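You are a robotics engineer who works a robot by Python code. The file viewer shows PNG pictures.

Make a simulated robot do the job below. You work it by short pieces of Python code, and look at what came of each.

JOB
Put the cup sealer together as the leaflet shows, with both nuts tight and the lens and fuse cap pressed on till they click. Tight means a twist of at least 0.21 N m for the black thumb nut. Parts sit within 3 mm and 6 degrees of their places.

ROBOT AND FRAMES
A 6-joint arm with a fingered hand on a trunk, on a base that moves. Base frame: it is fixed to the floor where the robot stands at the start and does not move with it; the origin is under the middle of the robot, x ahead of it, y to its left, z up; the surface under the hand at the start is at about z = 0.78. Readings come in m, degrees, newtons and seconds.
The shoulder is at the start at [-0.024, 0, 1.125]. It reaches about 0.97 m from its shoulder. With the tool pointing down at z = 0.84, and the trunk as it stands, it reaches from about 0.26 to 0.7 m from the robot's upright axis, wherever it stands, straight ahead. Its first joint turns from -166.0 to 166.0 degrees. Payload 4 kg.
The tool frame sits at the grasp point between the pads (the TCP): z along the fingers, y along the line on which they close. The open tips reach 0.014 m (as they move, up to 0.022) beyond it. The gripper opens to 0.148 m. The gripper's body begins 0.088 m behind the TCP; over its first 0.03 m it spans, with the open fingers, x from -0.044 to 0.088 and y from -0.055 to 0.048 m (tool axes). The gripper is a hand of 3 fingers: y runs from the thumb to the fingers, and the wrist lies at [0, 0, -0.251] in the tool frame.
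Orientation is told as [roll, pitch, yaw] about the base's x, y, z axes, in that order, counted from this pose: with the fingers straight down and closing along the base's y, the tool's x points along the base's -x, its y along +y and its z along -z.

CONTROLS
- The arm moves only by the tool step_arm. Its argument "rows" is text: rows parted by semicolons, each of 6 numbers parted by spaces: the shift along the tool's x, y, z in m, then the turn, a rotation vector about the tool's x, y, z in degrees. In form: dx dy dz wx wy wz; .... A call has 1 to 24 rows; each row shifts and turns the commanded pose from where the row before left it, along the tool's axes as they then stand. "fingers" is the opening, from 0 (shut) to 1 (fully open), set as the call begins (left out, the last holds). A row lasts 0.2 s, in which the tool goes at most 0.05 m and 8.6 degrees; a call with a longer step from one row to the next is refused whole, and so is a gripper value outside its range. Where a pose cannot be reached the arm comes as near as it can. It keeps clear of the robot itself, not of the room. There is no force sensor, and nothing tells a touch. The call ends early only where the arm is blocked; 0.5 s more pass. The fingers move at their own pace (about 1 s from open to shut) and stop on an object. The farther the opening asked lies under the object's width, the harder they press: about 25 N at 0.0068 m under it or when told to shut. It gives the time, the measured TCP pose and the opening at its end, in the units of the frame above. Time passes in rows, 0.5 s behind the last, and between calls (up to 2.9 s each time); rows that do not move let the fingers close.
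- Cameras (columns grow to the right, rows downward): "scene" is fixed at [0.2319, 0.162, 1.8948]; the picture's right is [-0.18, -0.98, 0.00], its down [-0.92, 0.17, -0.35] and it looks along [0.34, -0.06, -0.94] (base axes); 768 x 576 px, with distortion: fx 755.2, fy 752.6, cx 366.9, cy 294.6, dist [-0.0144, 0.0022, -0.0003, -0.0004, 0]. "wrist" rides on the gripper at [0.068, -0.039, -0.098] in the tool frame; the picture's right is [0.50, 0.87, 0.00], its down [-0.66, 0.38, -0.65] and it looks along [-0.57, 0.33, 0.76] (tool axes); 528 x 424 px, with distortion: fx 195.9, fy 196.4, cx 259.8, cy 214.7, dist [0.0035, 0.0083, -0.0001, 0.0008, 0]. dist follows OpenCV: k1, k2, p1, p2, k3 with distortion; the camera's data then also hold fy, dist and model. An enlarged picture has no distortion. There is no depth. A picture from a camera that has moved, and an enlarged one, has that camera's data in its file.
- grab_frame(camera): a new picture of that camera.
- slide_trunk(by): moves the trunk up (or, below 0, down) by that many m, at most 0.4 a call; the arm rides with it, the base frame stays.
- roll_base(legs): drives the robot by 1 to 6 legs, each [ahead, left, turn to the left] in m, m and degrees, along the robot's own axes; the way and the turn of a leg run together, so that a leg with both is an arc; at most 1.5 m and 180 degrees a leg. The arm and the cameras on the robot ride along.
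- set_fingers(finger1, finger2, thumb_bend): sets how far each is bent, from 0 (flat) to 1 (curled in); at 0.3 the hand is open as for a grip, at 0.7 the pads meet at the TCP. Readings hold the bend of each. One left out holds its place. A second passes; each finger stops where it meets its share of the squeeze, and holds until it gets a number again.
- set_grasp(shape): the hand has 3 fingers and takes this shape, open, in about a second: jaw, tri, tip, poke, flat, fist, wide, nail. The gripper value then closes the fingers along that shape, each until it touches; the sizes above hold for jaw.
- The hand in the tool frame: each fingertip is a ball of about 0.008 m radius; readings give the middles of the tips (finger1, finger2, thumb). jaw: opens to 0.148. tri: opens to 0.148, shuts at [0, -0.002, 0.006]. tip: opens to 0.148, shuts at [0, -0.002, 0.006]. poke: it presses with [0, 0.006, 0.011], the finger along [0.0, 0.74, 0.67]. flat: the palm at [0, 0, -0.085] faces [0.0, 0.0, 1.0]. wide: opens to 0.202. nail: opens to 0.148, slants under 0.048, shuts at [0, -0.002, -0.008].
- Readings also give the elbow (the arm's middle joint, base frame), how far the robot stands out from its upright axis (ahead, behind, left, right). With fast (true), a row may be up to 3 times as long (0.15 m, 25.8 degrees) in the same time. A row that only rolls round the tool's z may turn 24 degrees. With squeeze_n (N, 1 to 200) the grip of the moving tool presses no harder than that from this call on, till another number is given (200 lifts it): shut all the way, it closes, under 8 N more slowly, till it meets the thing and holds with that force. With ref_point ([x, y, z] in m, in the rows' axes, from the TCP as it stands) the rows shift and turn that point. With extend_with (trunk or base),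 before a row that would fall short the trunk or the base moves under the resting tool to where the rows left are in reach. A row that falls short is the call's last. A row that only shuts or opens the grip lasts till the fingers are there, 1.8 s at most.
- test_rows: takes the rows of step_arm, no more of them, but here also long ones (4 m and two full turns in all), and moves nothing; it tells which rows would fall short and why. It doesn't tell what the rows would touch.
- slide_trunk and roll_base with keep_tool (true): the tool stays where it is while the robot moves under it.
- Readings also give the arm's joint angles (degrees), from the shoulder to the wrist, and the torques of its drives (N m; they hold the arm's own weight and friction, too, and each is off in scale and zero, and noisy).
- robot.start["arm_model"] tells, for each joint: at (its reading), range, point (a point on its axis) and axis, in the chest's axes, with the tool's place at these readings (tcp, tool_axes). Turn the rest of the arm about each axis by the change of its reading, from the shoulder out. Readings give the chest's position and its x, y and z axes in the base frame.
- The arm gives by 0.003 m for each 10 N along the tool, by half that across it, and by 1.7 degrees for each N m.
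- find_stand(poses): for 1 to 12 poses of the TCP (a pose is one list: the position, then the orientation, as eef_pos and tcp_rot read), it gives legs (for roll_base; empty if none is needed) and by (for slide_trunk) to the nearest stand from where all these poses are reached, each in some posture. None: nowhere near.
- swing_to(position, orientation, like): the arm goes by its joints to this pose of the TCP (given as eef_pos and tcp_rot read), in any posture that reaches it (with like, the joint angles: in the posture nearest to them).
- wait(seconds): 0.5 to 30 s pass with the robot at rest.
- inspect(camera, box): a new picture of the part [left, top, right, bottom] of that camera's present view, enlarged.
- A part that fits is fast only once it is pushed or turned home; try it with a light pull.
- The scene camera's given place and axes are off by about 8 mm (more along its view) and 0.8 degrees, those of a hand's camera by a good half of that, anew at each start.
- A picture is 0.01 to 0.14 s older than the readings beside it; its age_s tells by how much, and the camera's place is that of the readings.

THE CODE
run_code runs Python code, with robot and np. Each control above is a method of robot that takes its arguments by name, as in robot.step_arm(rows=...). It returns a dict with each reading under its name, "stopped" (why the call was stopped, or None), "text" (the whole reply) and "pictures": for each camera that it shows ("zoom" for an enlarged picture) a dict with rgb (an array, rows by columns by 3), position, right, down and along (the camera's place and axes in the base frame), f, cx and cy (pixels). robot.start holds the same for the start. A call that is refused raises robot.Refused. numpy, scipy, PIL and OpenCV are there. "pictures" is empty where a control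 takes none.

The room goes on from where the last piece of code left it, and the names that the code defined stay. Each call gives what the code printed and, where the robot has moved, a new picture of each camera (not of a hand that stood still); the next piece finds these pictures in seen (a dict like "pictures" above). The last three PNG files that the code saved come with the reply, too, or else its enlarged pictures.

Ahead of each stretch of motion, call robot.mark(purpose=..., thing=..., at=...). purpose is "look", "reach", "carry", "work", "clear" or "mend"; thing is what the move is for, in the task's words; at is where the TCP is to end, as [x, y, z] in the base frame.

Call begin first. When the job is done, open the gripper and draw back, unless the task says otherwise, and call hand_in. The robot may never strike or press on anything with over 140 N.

Request:
begin()

```text
The code runs in /workdir/runs/start0.
time_s: 0.0
eef_pos: [0.3097, -0.2281, 1.028]
tcp_rot: [-0.1, 0.0, 0.0]
finger_gap: 0.1478
shape: jaw
bend: [0.3, 0.3, 0.3]
fingertips: [[0.0715, 0.0412, 0.0054], [-0.071, 0.0405, 0.0066], [0.0005, -0.0818, 0.0066]]
joint angles: [36.4, 6.9, 0.0, 118.7, 6.0, 48.3, -130.1]
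joint torques: [1.21, -12.54, -0.45, -6.11, -0.12, -0.11, -0.21]
elbow: [0.0894, -0.0508, 1.4811]
trunk travel left (down, up): [-0.275, 0.042]
robot x, y, heading: [-0.0016, -0.0003, 0.3]
stands out: [0.392, 0.278, 0.335, 0.32]
chest position: [-0.054, 0.0004, 1.1303]
chest axes: [[0.9912, 0.0, -0.1322], [0.0, 1.0, 0.0], [0.1322, 0.0, 0.9912]]
at 0 s; pictures: scene, wrist
```

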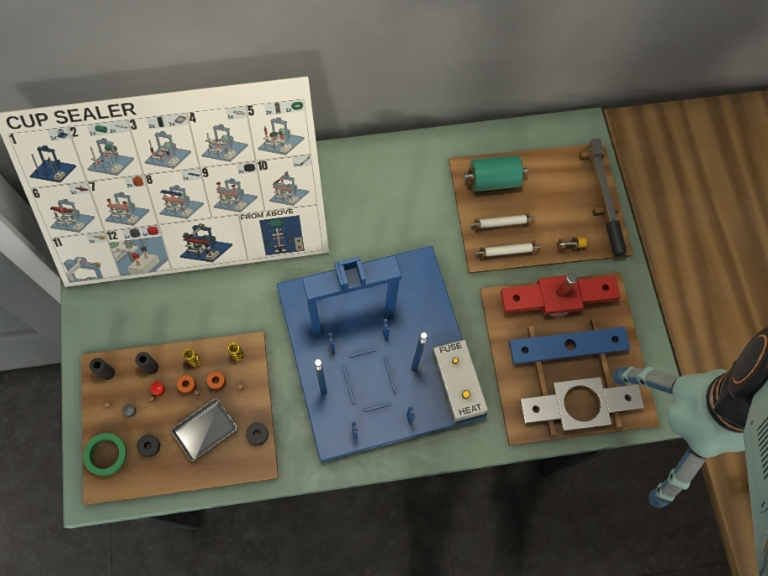

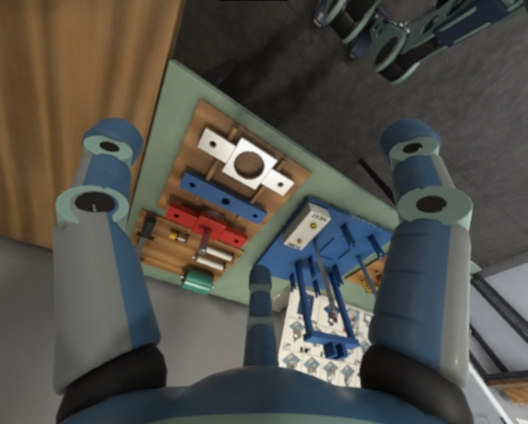

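```python
import cv2, json
from PIL import Image
print(robot.start.keys())
print(robot.start['arm_model'])
for k,v in robot.start['pictures'].items():
    print(k,{a:b for a,b in v.items() if a!='rgb'})
def zoom(cam,box,name=None):
    r=robot.inspect(camera=cam,box=box)
    p=r['pictures']['zoom']
    if name: Image.fromarray(p['rgb']).save(name)
    return p
p=zoom('scene',[0,70,340,300],'z0.png'); print(p['rgb'].shape,{a:b for a,b in p.items() if a!='rgb'})
p=zoom('scene',[0,110,140,215],'z1.png')
p=zoom('scene',[130,90,270,195],'z2.png')
```

```text
dict_keys(['stopped', 'text', 'time_s', 'eef_pos', 'tcp_rot', 'finger_gap', 'shape', 'bend', 'fingertips', 'joint angles', 'joint torques', 'elbow', 'trunk travel left (down, up)', 'robot x, y, heading', 'stands out', 'chest position', 'chest axes', 'pictures', 'arm_model'])
{'at': [36.36, 6.95, 0.0, 118.73, 6.03, 48.34, -130.13], 'range': [[-164.0, 164.0], [-84.0, 118.0], [0.0, 0.0], [2.0, 147.0], [-164.0, 164.0], [-115.0, 115.0], [-172.0, 172.0]], 'point': [[0.03, 0.0, -0.1675], [0.03, 0.0, 0.0], [0.0409, -0.0081, 0.1115], [0.0969, -0.0492, 0.367], [0.1871, -0.1156, 0.3334], [0.3408, -0.2288, 0.1964], [0.3501, -0.2288, 0.127]], 'axis': [[0.0, 0.0, -1.0], [0.5929, 0.8053, 0.0], [0.0, 0.0, 0.0], [0.5929, 0.8053, 0.0], [0.6542, -0.4816, -0.5832], [0.6389, 0.7645, 0.0853], [0.1324, 0.0, -0.9912]], 'slides': [False, False, False, False, False, False, False], 'tcp': [0.374, -0.2288, -0.0521], 'tool_axes': [[-0.9912, 0.0, -0.1324], [0.0, 1.0, 0.0], [0.1324, 0.0, -0.9912]]}
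scene {'position': array([0.2319, 0.162 , 1.8948]), 'right': array([-0.1782, -0.984 ,  0.    ]), 'down': array([-0.9218,  0.1669, -0.3499]), 'along': array([ 0.3443, -0.0623, -0.9368]), 'f': 755.2, 'cx': 366.9, 'cy': 294.6, 'fy': 752.6, 'dist': array([-0.0144,  0.0022, -0.0003, -0.0004,  0.    ]), 'model': 'radial', 'age_s': 0.047}
wrist {'position': array([ 0.2388, -0.2683,  1.1274]), 'right': array([-0.5002,  0.8659, -0.0017]), 'down': array([0.655 , 0.3797, 0.6533]), 'along': array([ 0.5663,  0.3257, -0.7571]), 'f': 195.9, 'cx': 259.8, 'cy': 214.7, 'fy': 196.4, 'dist': array([ 0.0035,  0.0083, -0.0001,  0.0008,  0.    ]), 'model': 'radial', 'age_s': 0.047}
(576, 768, 3) {'position': array([0.2319, 0.162 , 1.8948]), 'right': array([-0.1782, -0.984 ,  0.    ]), 'down': array([-0.9218,  0.1669, -0.3499]), 'along': array([ 0.3443, -0.0623, -0.9368]), 'f': 1699.0, 'cx': 828.3, 'cy': 536.1, 'age_s': 0.047}
at 0 s; pictures: z0.png, z1.png, z2.png
```

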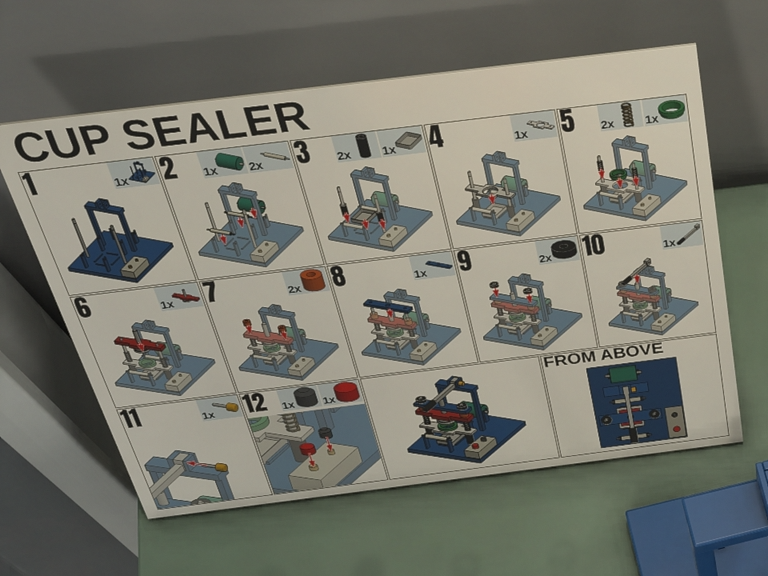

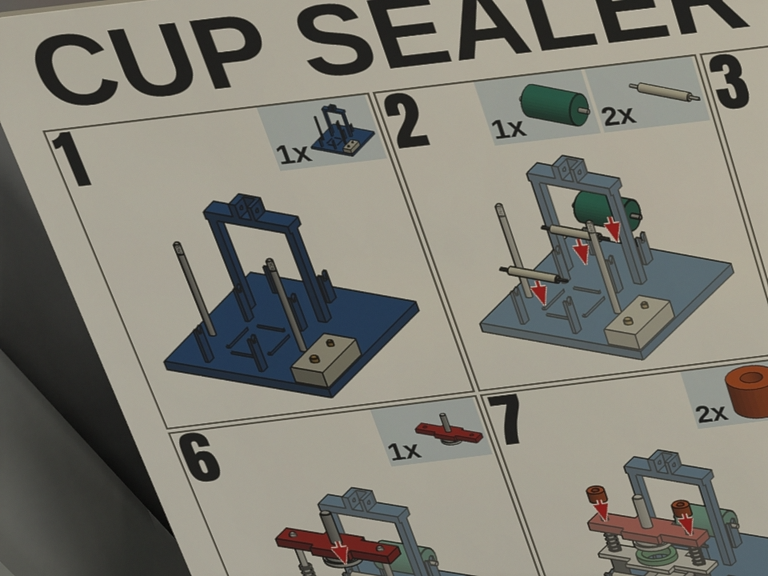

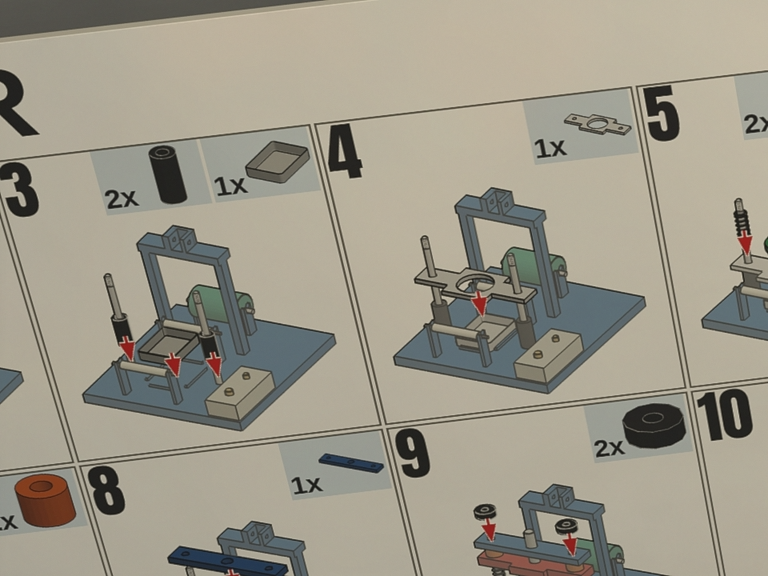

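```python
p=zoom('scene',[215,95,335,185],'z0.png')
p=zoom('scene',[20,170,148,266],'z1.png')
p=zoom('scene',[130,155,258,251],'z2.png')
```

```text
at 0 s; pictures: z0.png, z1.png, z2.png
```

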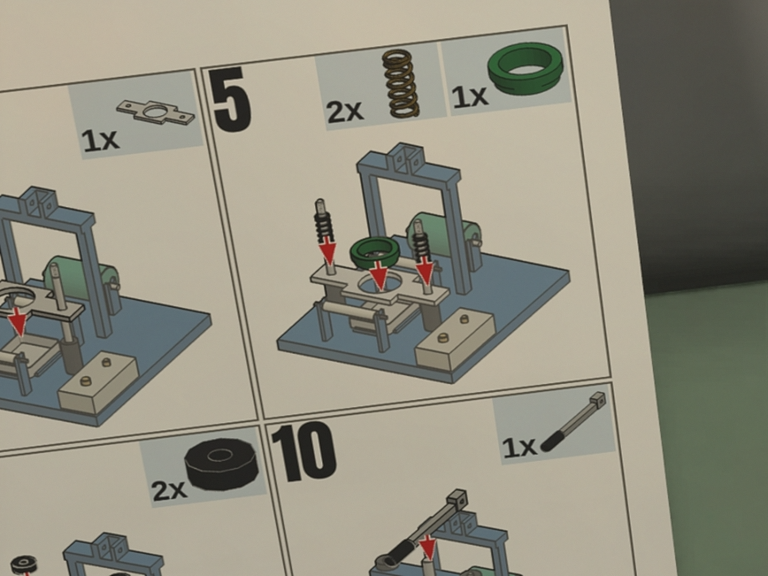

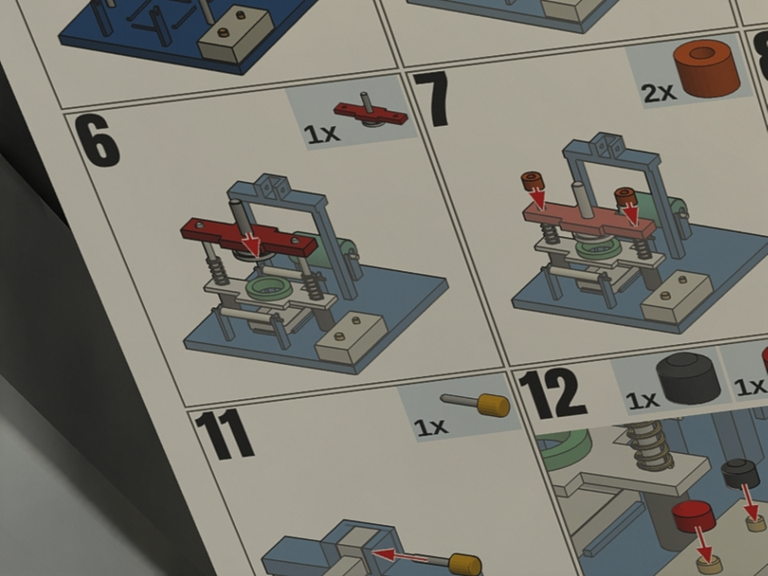

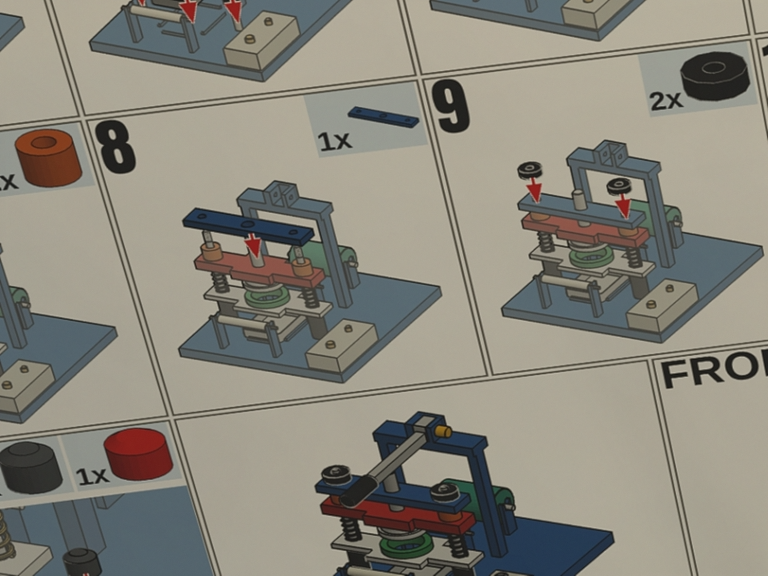

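```python
p=zoom('scene',[45,205,173,301],'z0.png')
p=zoom('scene',[160,195,260,270],'z1.png')
p=zoom('scene',[230,150,340,265],'z2.png')
```

```text
at 0 s; pictures: z0.png, z1.png, z2.png
```

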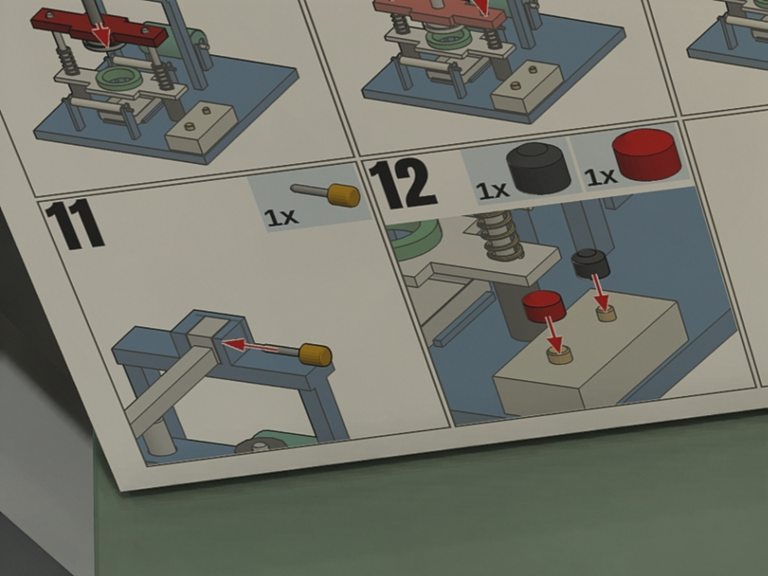

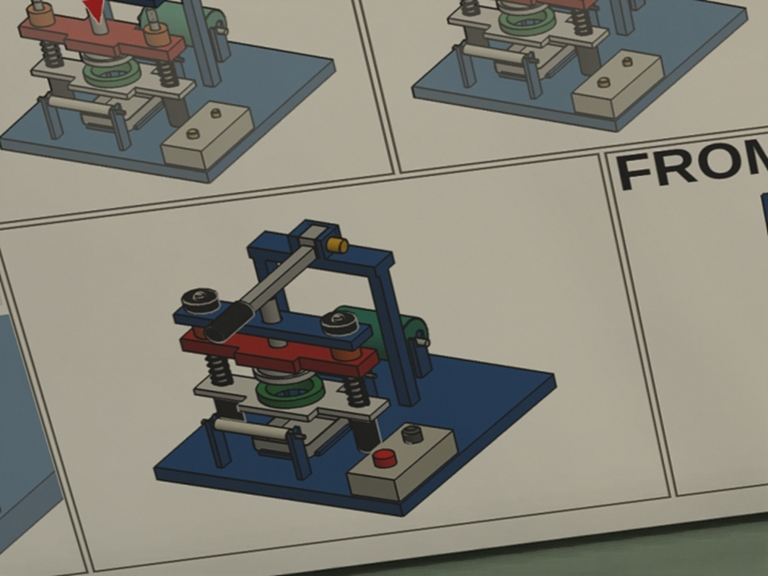

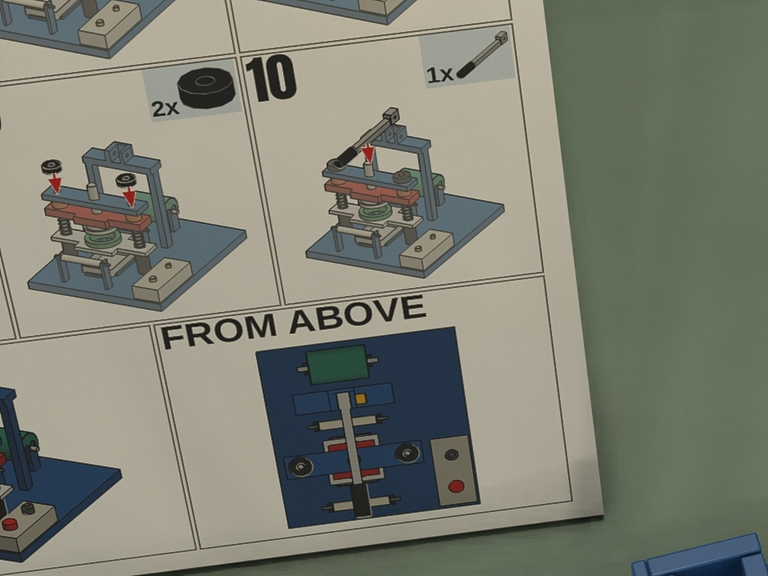

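```python
p=zoom('scene',[70,325,290,510],'z0.png')
p=zoom('scene',[260,235,500,470],'z1.png')
p=zoom('scene',[440,130,680,450],'z2.png')
```

```text
at 0 s; pictures: z0.png, z1.png, z2.png
```

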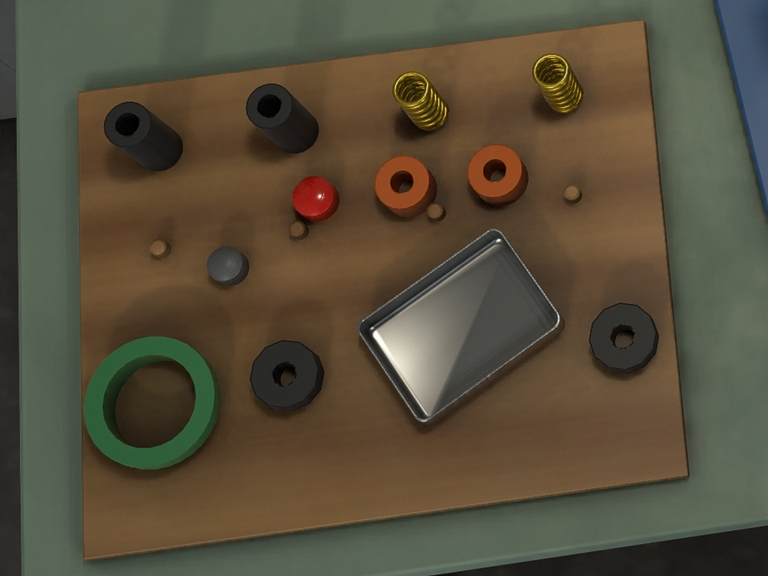

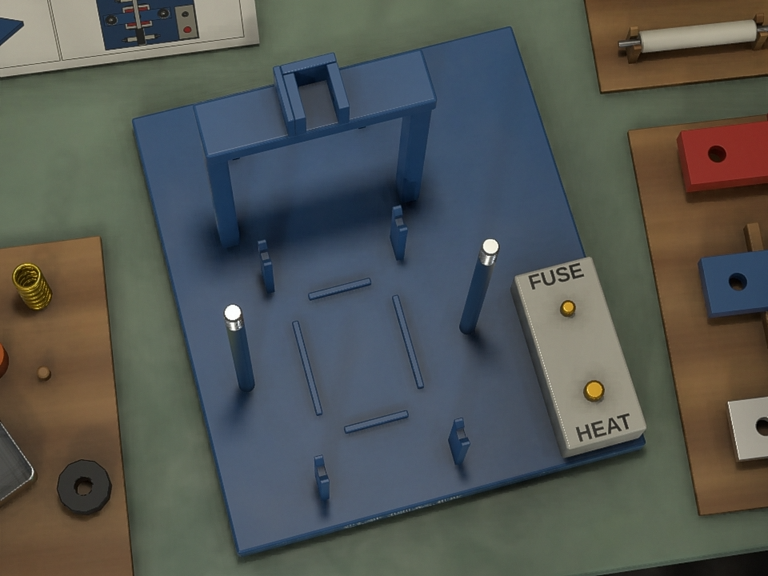

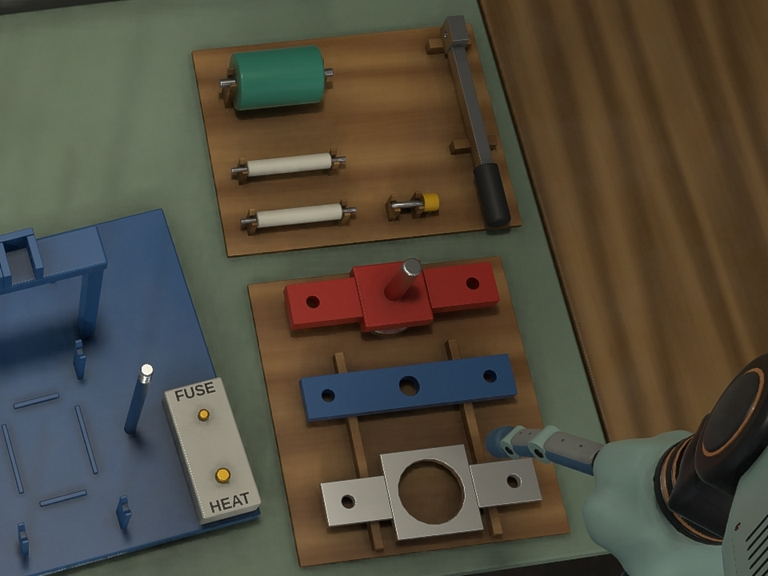

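```python
p=zoom('scene',[290,245,418,341],'z0.png')
p=zoom('scene',[300,345,428,441],'z1.png')
p=zoom('scene',[390,325,518,421],'z2.png')
```

```text
at 0 s; pictures: z0.png, z1.png, z2.png
```

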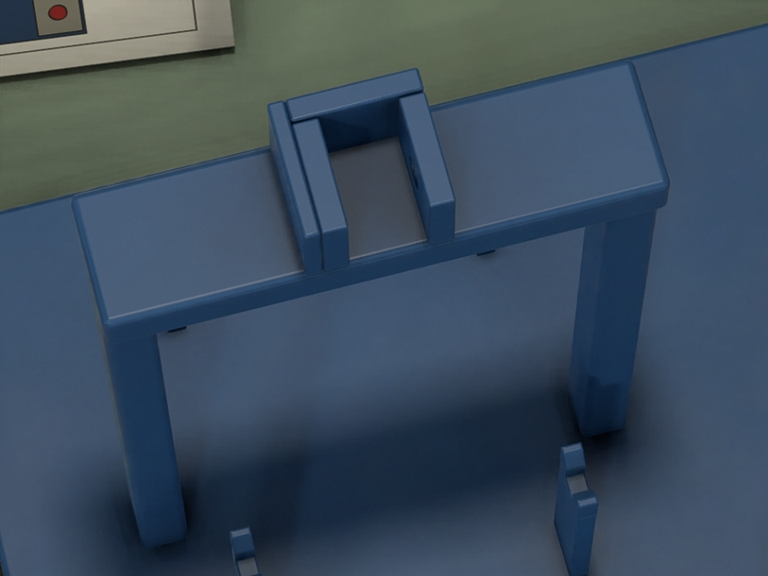

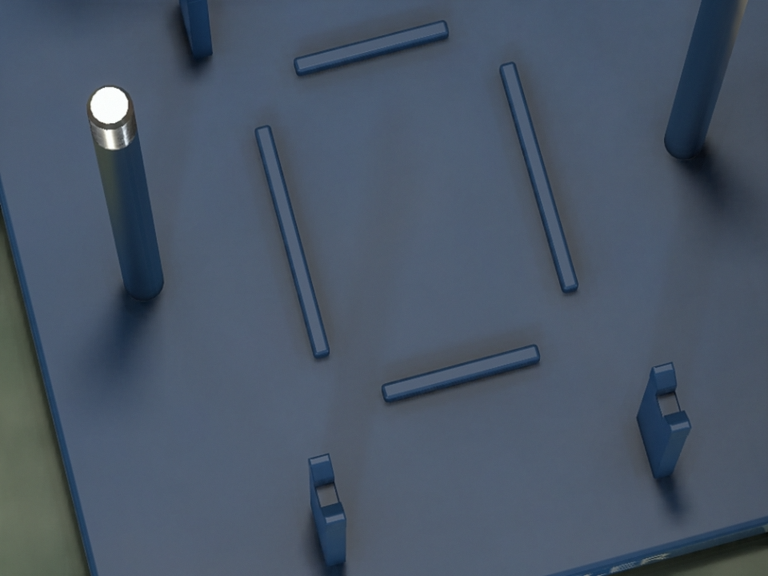

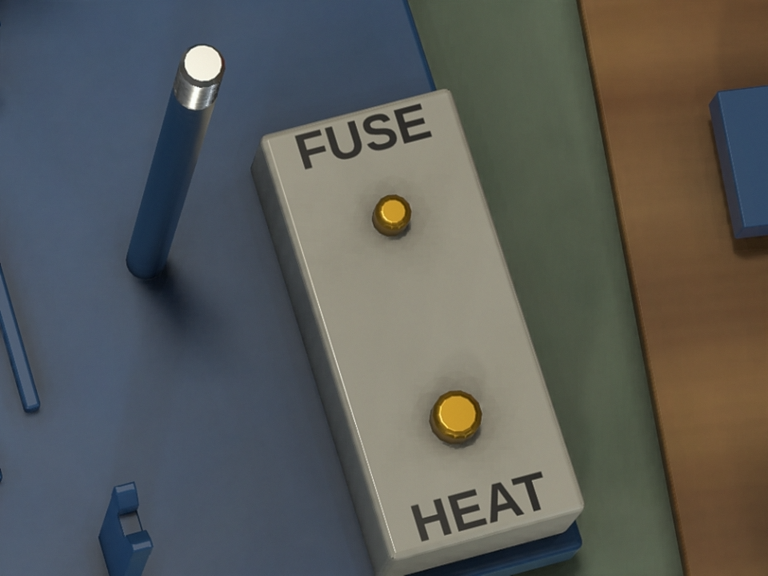

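```python
p=zoom('scene',[445,135,573,231],'z0.png')
p=zoom('scene',[465,195,593,291],'z1.png')
p=zoom('scene',[520,130,680,270],'z2.png')
```

```text
at 0 s; pictures: z0.png, z1.png, z2.png
```

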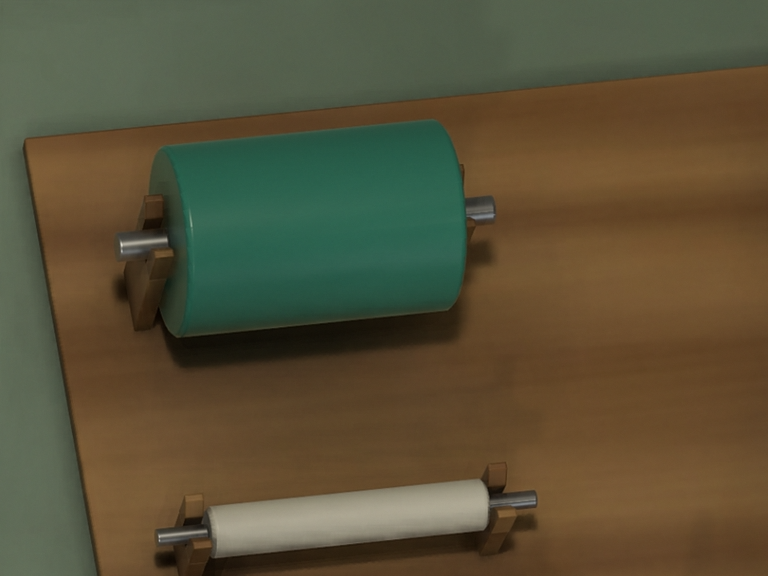

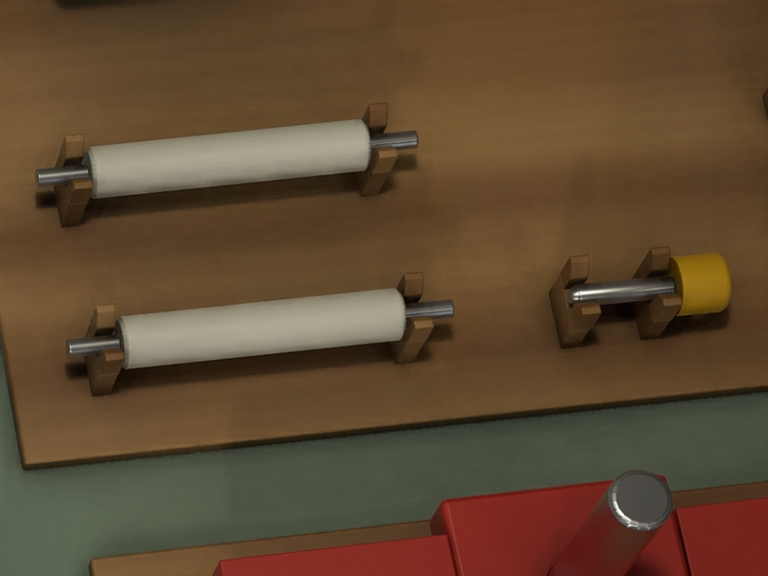

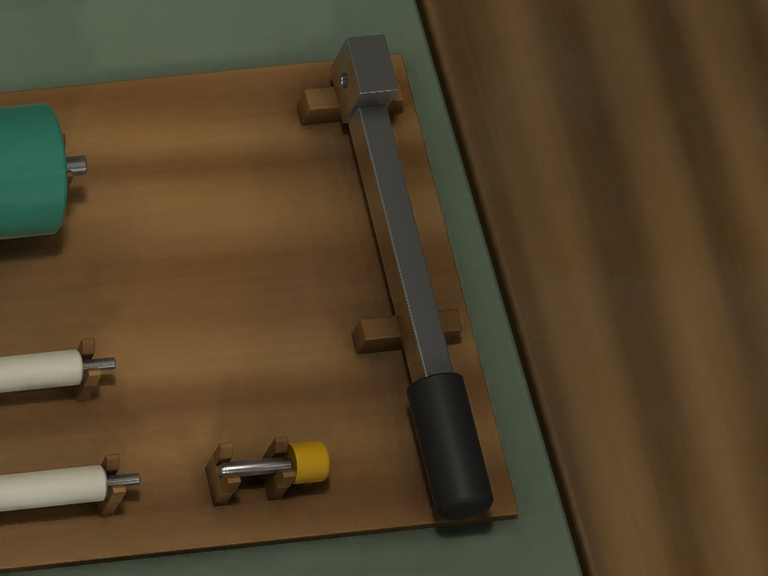

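```python
p=zoom('wrist',[250,185,410,385],'z0.png')
p=zoom('wrist',[120,190,260,305],'z1.png')
p=zoom('wrist',[160,110,310,240],'z2.png')
```

```text
at 0 s; pictures: z0.png, z1.png, z2.png
```

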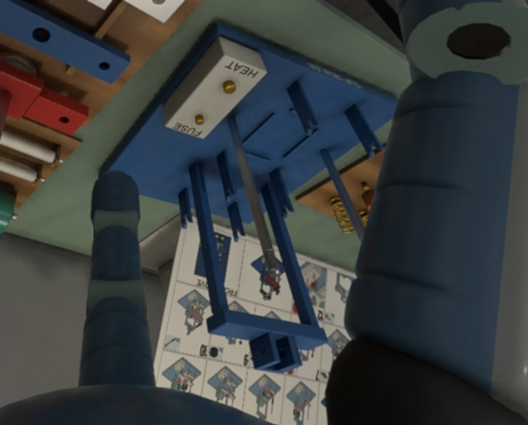

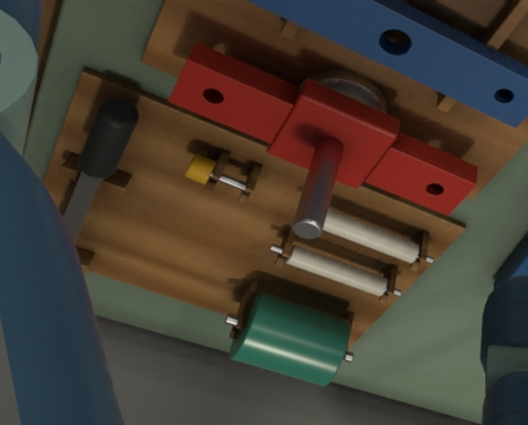

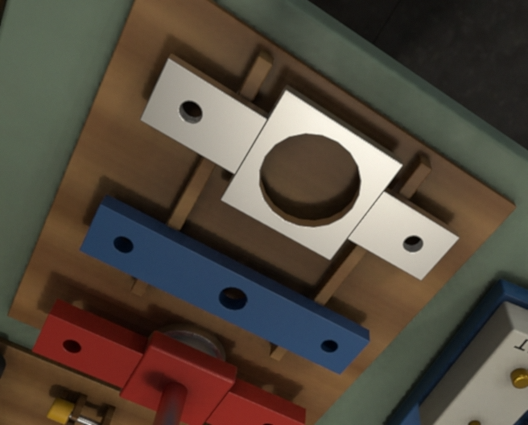

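```python
import time, os, pickle
from scipy.spatial.transform import Rotation as Rot
from scipy.optimize import least_squares
np.set_printoptions(precision=4,suppress=True,linewidth=160)
t=time.time()
p=zoom('scene',[290,245,418,341]); print(time.time()-t,p['rgb'].shape,p['f'],p['cx'],p['cy'])
t=time.time()
p=zoom('wrist',[200,200,288,270]); print(time.time()-t,p['rgb'].shape,p['f'],p['cx'],p['cy'])
print(robot.start['eef_pos'],robot.start['tcp_rot'],robot.start['joint angles'])
print([m for m in dir(robot) if not m.startswith('_')])
print(os.getcwd(), os.listdir('.'))
```

```text
1.065183401107788 (576, 768, 3) 4515.5 460.9 297.5
0.7878189086914062 (425, 528, 3) 1175.5 358.8 90.9
[0.3097, -0.2281, 1.028] [-0.1, 0.0, 0.0] [36.4, 6.9, 0.0, 118.7, 6.0, 48.3, -130.1]
['Refused', 'start']
/workdir/runs/start0 ['now.json', '.link', '.new', '.mark', 'z0.png', '.shown', 'z1.png', 'printed.txt', 'pics', 'z2.png']
at 0 s; pictures: 023_zoom.png, 024_zoom.png
```

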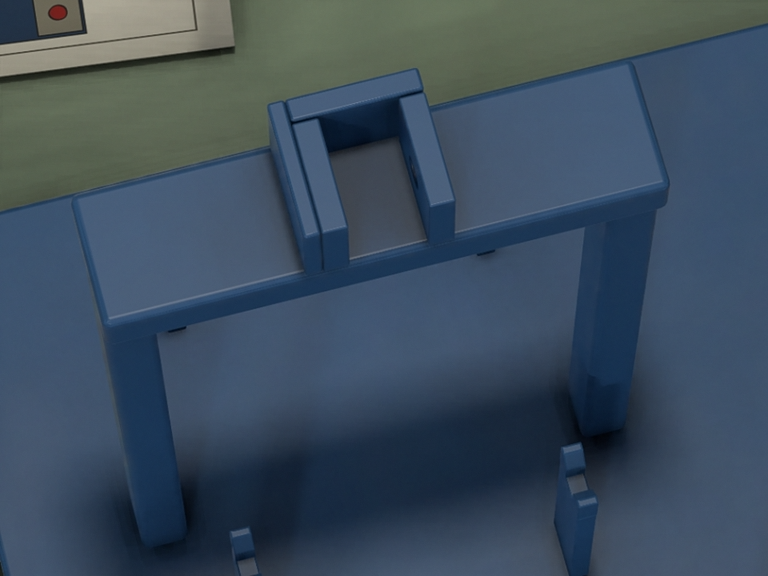

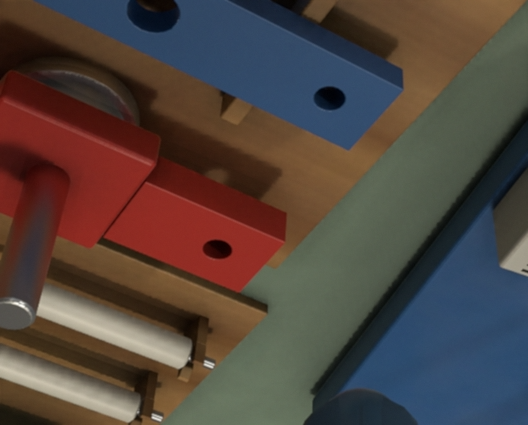

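```python
SH={}
R0=np.diag([-1.,1.,-1.])
def rpy2R(rpy): return Rot.from_euler('xyz',rpy,degrees=True).as_matrix()@R0
def R2rpy(R): return Rot.from_matrix(R@R0.T).as_euler('xyz',degrees=True)
ST=dict(robot.start)
def pose(r=None):
    r=r or ST
    return np.array(r['eef_pos'],float), rpy2R(r['tcp_rot'])
SZ={'scene':(768,576),'wrist':(528,424)}
def shot(name,cam,box=None,mag=6):
    W,H=SZ[cam]
    box=box or [0,0,W,H]
    tw,th=W/mag,H/mag
    nx=max(1,int(np.ceil((box[2]-box[0]-4)/(tw-4)))); ny=max(1,int(np.ceil((box[3]-box[1]-4)/(th-4))))
    xs=np.linspace(box[0],box[2]-tw,nx) if nx>1 else [min(max(0,(box[0]+box[2]-tw)/2),W-tw)]
    ys=np.linspace(box[1],box[3]-th,ny) if ny>1 else [min(max(0,(box[1]+box[3]-th)/2),H-th)]
    f0,cx0,cy0={'scene':(755.2,366.9,294.6),'wrist':(195.9,259.8,214.7)}[cam]
    F=f0*mag; CX=cx0*mag; CY=cy0*mag
    out=np.zeros((H*mag,W*mag,3),np.uint8); best=np.zeros((H*mag,W*mag),np.float32)
    for y in ys:
        for x in xs:
            b=[int(round(x)),int(round(y)),int(round(x))+int(tw),int(round(y))+int(th)]
            p=robot.inspect(camera=cam,box=b)['pictures']['zoom']
            s=F/p['f']; M=np.array([[s,0,CX-s*p['cx']],[0,s,CY-s*p['cy']]])
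            h,w=p['rgb'].shape[:2]
            x0=max(0,int(M[0,2])-2); y0=max(0,int(M[1,2])-2); x1=min(W*mag,int(M[0,2]+s*w)+3); y1=min(H*mag,int(M[1,2]+s*h)+3)
            M[0,2]-=x0; M[1,2]-=y0
            im=cv2.warpAffine(p['rgb'],M,(x1-x0,y1-y0),flags=cv2.INTER_CUBIC,borderMode=cv2.BORDER_REPLICATE)
            yy,xx=np.mgrid[:h,:w]; wt=np.minimum(np.minimum(xx+1,w-xx),np.minimum(yy+1,h-yy)).astype(np.float32)
            wt=cv2.warpAffine(wt,M,(x1-x0,y1-y0))
            m=wt>best[y0:y1,x0:x1]
            out[y0:y1,x0:x1][m]=im[m]; best[y0:y1,x0:x1][m]=wt[m]
    tp,tR=pose()
    SH[name]=dict(name=name,cam=cam,img=out,f=F,cx=CX,cy=CY,pos=np.array(p['position']),R=np.array([p['right'],p['down'],p['along']]).T,tp=tp,tR=tR,st={k:v for k,v in ST.items() if k not in('pictures','text')})
    return SH[name]
def show(name,box=None,fn='z0.png',scale=None,grid=True,pts=None,lines=None,gain=1.0,gamma=1.0):
    s=SH[name]; im=s['img']
    box=box or [0,0,im.shape[1],im.shape[0]]
    box=[int(b) for b in box]
    x0,y0,x1,y1=box
    scale=scale or min(1100/(x1-x0),900/(y1-y0))
    M=np.array([[scale,0,-x0*scale],[0,scale,-y0*scale]])
    if scale<0.7: im=cv2.GaussianBlur(im,(0,0),0.4/scale)
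    o=cv2.warpAffine(im,M,(int((x1-x0)*scale),int((y1-y0)*scale)),flags=cv2.INTER_CUBIC)
    if gain!=1 or gamma!=1: o=np.clip(255*(o/255.*gain)**gamma,0,255).astype(np.uint8)
    o=np.ascontiguousarray(o)
    if grid:
        st=[g for g in (10,20,50,100,200,500,1000) if g*scale>=55][0]
        for x in range((x0//st+1)*st,x1,st):
            X=int((x-x0)*scale); cv2.line(o,(X,0),(X,8),(255,255,0),1); cv2.putText(o,str(x),(X-16,20),0,0.4,(255,255,0),1,cv2.LINE_AA)
        for y in range((y0//st+1)*st,y1,st):
            Y=int((y-y0)*scale); cv2.line(o,(0,Y),(8,Y),(255,255,0),1); cv2.putText(o,str(y),(10,Y+4),0,0.4,(255,255,0),1,cv2.LINE_AA)
            for x in range((x0//st+1)*st,x1,st): cv2.circle(o,(int((x-x0)*scale),Y),1,(255,255,0),-1)
    for L in (lines or []):
        col=(255,0,255)
        if isinstance(L,tuple): L,col=L
        q=((np.asarray(L)-[x0,y0])*scale*16).astype(np.int32)
        cv2.polylines(o,[q],False,col,1,cv2.LINE_AA,4)
    for k,q in (pts or {}).items():
        X,Y=((np.asarray(q)-[x0,y0])*scale).astype(int)
        cv2.drawMarker(o,(int(X),int(Y)),(0,255,0),0,9,1); cv2.putText(o,str(k),(int(X)+5,int(Y)-5),0,0.4,(0,255,0),1,cv2.LINE_AA)
    if fn: Image.fromarray(o).save(fn)
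    return o
t=time.time()
shot('s0','scene',[50,120,720,520]); shot('w0','wrist')
print(time.time()-t)
show('w0',fn='z0.png'); show('s0',[300,700,4300,3150],fn='z1.png')
s=SH['w0']; print(s['tR'].T@(s['pos']-s['tp']), s['tR'].T@s['R'])
```

```text
86.47277212142944
[ 0.0709 -0.0404 -0.0993] [[ 0.5002 -0.655  -0.5663]
 [ 0.8659  0.3786  0.327 ]
 [ 0.0002 -0.654   0.7565]]
at 0 s; pictures: z0.png, z1.png
```

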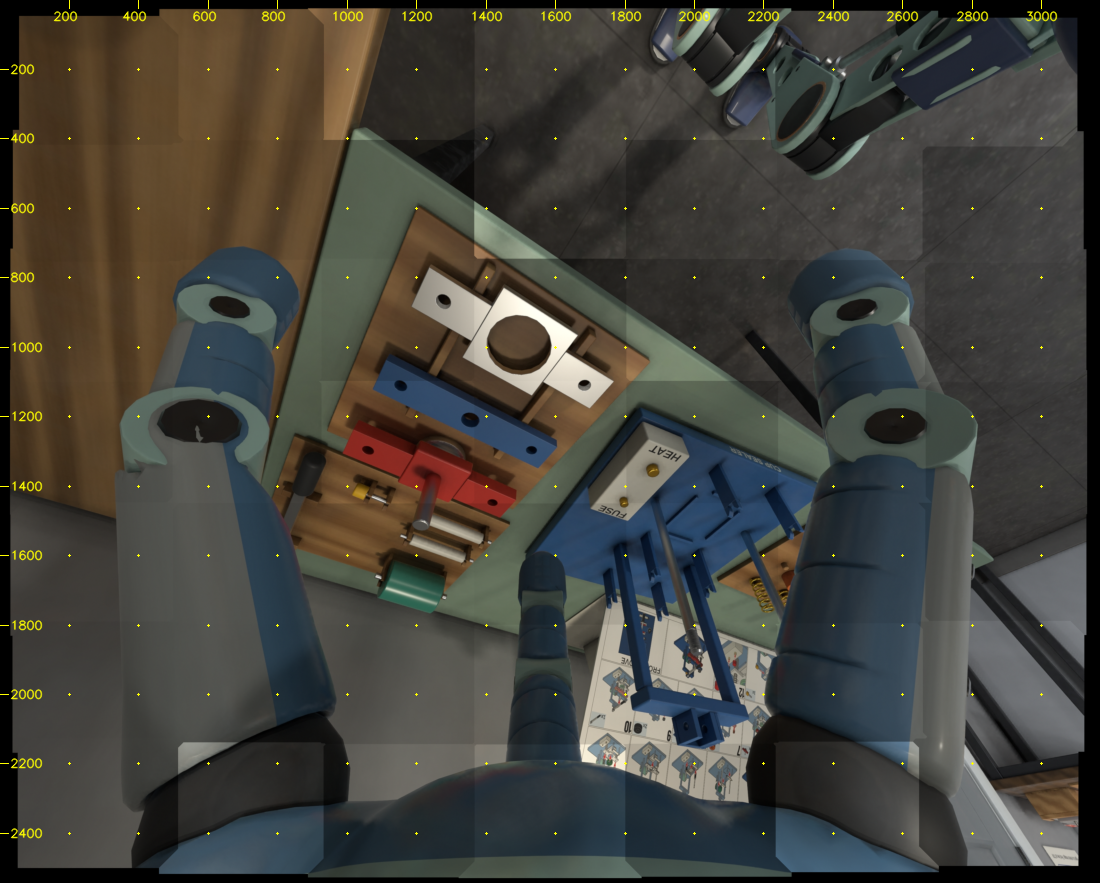

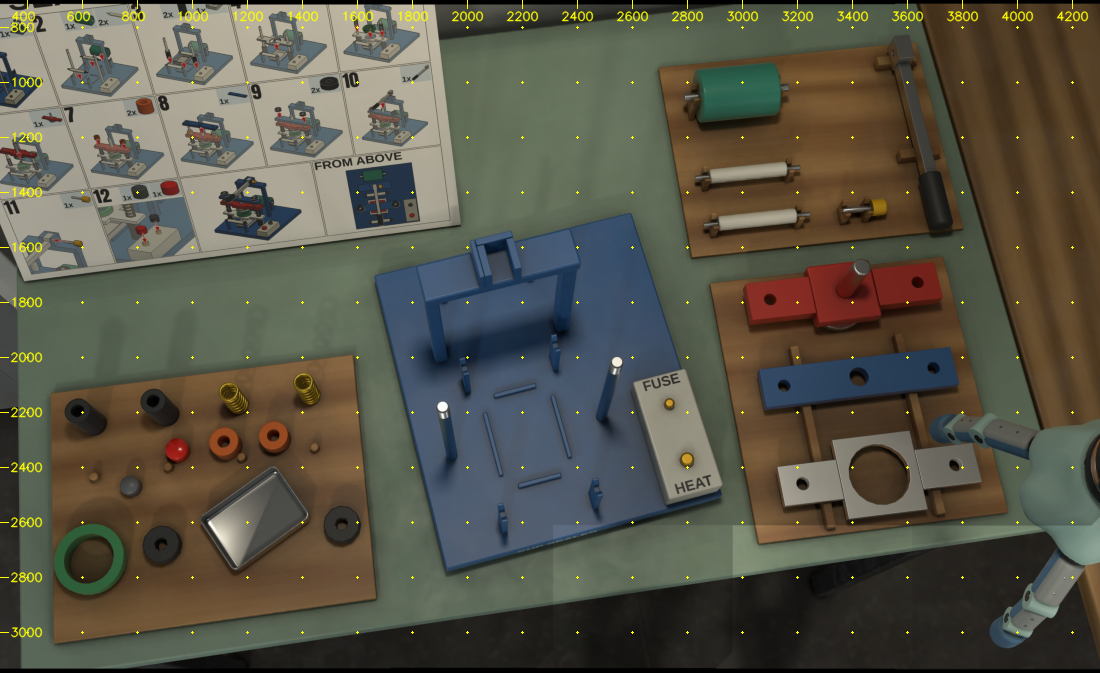

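```python
show('s0',[2850,1600,4000,2720],fn='z0.png',scale=1)
show('w0',[900,560,1900,1560],fn='z1.png',scale=1.1)
show('w0',[1500,1150,2400,2200],fn='z2.png',scale=1.1,gamma=0.7)
```

```text
Traceback (most recent call last):
  File "code10", line 2, in <module>
    show('s0',[2850,1600,4000,2720],fn='z0.png',scale=1)
    ~~~~^^^^^^^^^^^^^^^^^^^^^^^^^^^^^^^^^^^^^^^^^^^^^^^^
  File "code9", line 45, in show
    o=cv2.warpAffine(im,M,(int((x1-x0)*scale),int((y1-y0)*scale)),flags=cv2.INTER_CUBIC)
cv2.error: OpenCV(4.12.0) /io/opencv/modules/imgproc/src/imgwarp.cpp:2729: error: (-215:Assertion failed) (M0.type() == CV_32F || M0.type() == CV_64F) && M0.rows == 2 && M0.cols == 3 in function 'warpAffine'
at 0 s; pictures: none, as the robot has not moved
```

```python
_show=show
def show(name,box=None,fn='z0.png',scale=None,**k):
    return _show(name,box,fn,None if scale is None else float(scale),**k)
show('s0',[2850,1600,4000,2720],fn='z0.png',scale=1)
show('w0',[900,560,1900,1560],fn='z1.png',scale=1)
show('w0',[1500,1150,2400,2200],fn='z2.png',scale=1,gamma=0.7)
```

```text
at 0 s; pictures: z0.png, z1.png, z2.png
```

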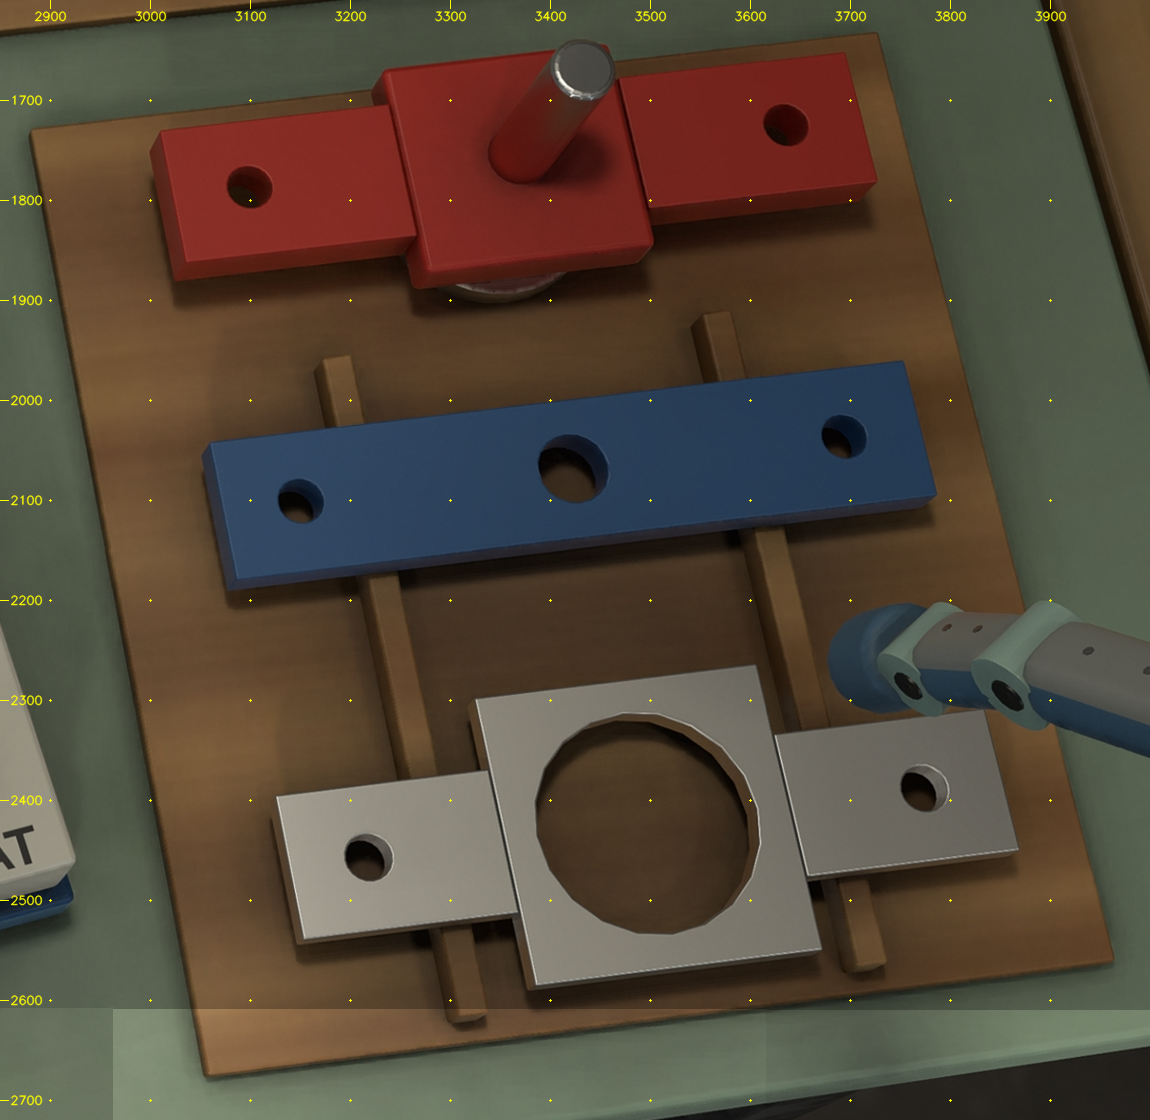

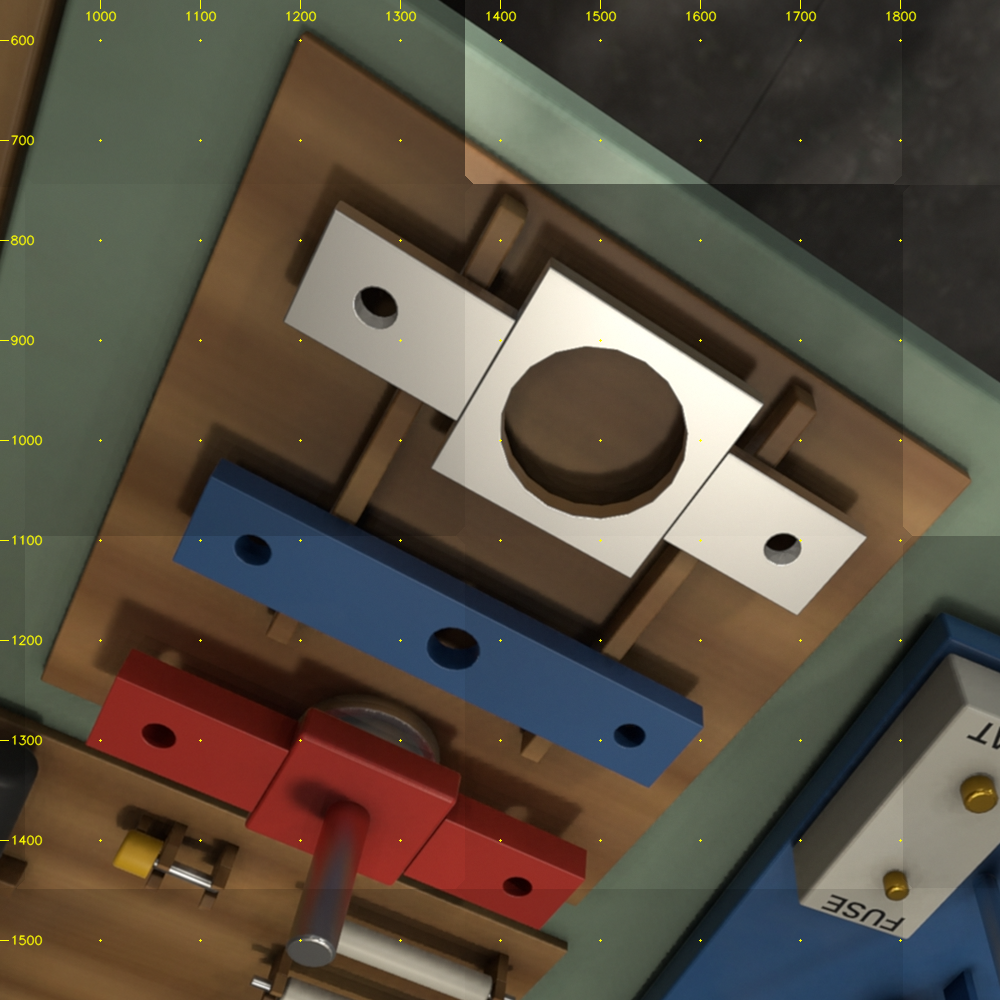

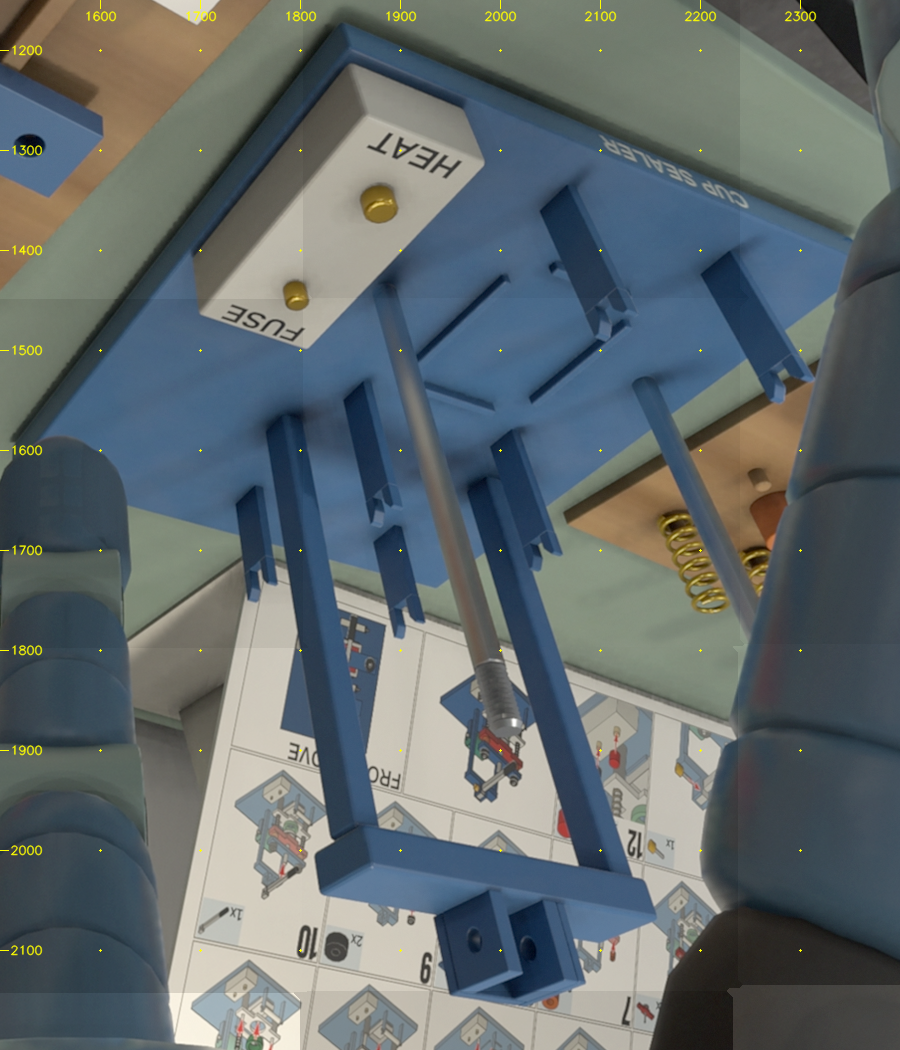

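```python
show('s0',[1620,1430,2720,2200],fn='z0.png',scale=1,gamma=0.7)
show('s0',[1830,1950,2980,2830],fn='z1.png',scale=1,gamma=0.7)
show('s0',[2660,800,3860,1680],fn='z2.png',scale=1,gamma=0.8)
```

```text
at 0 s; pictures: z0.png, z1.png, z2.png
```

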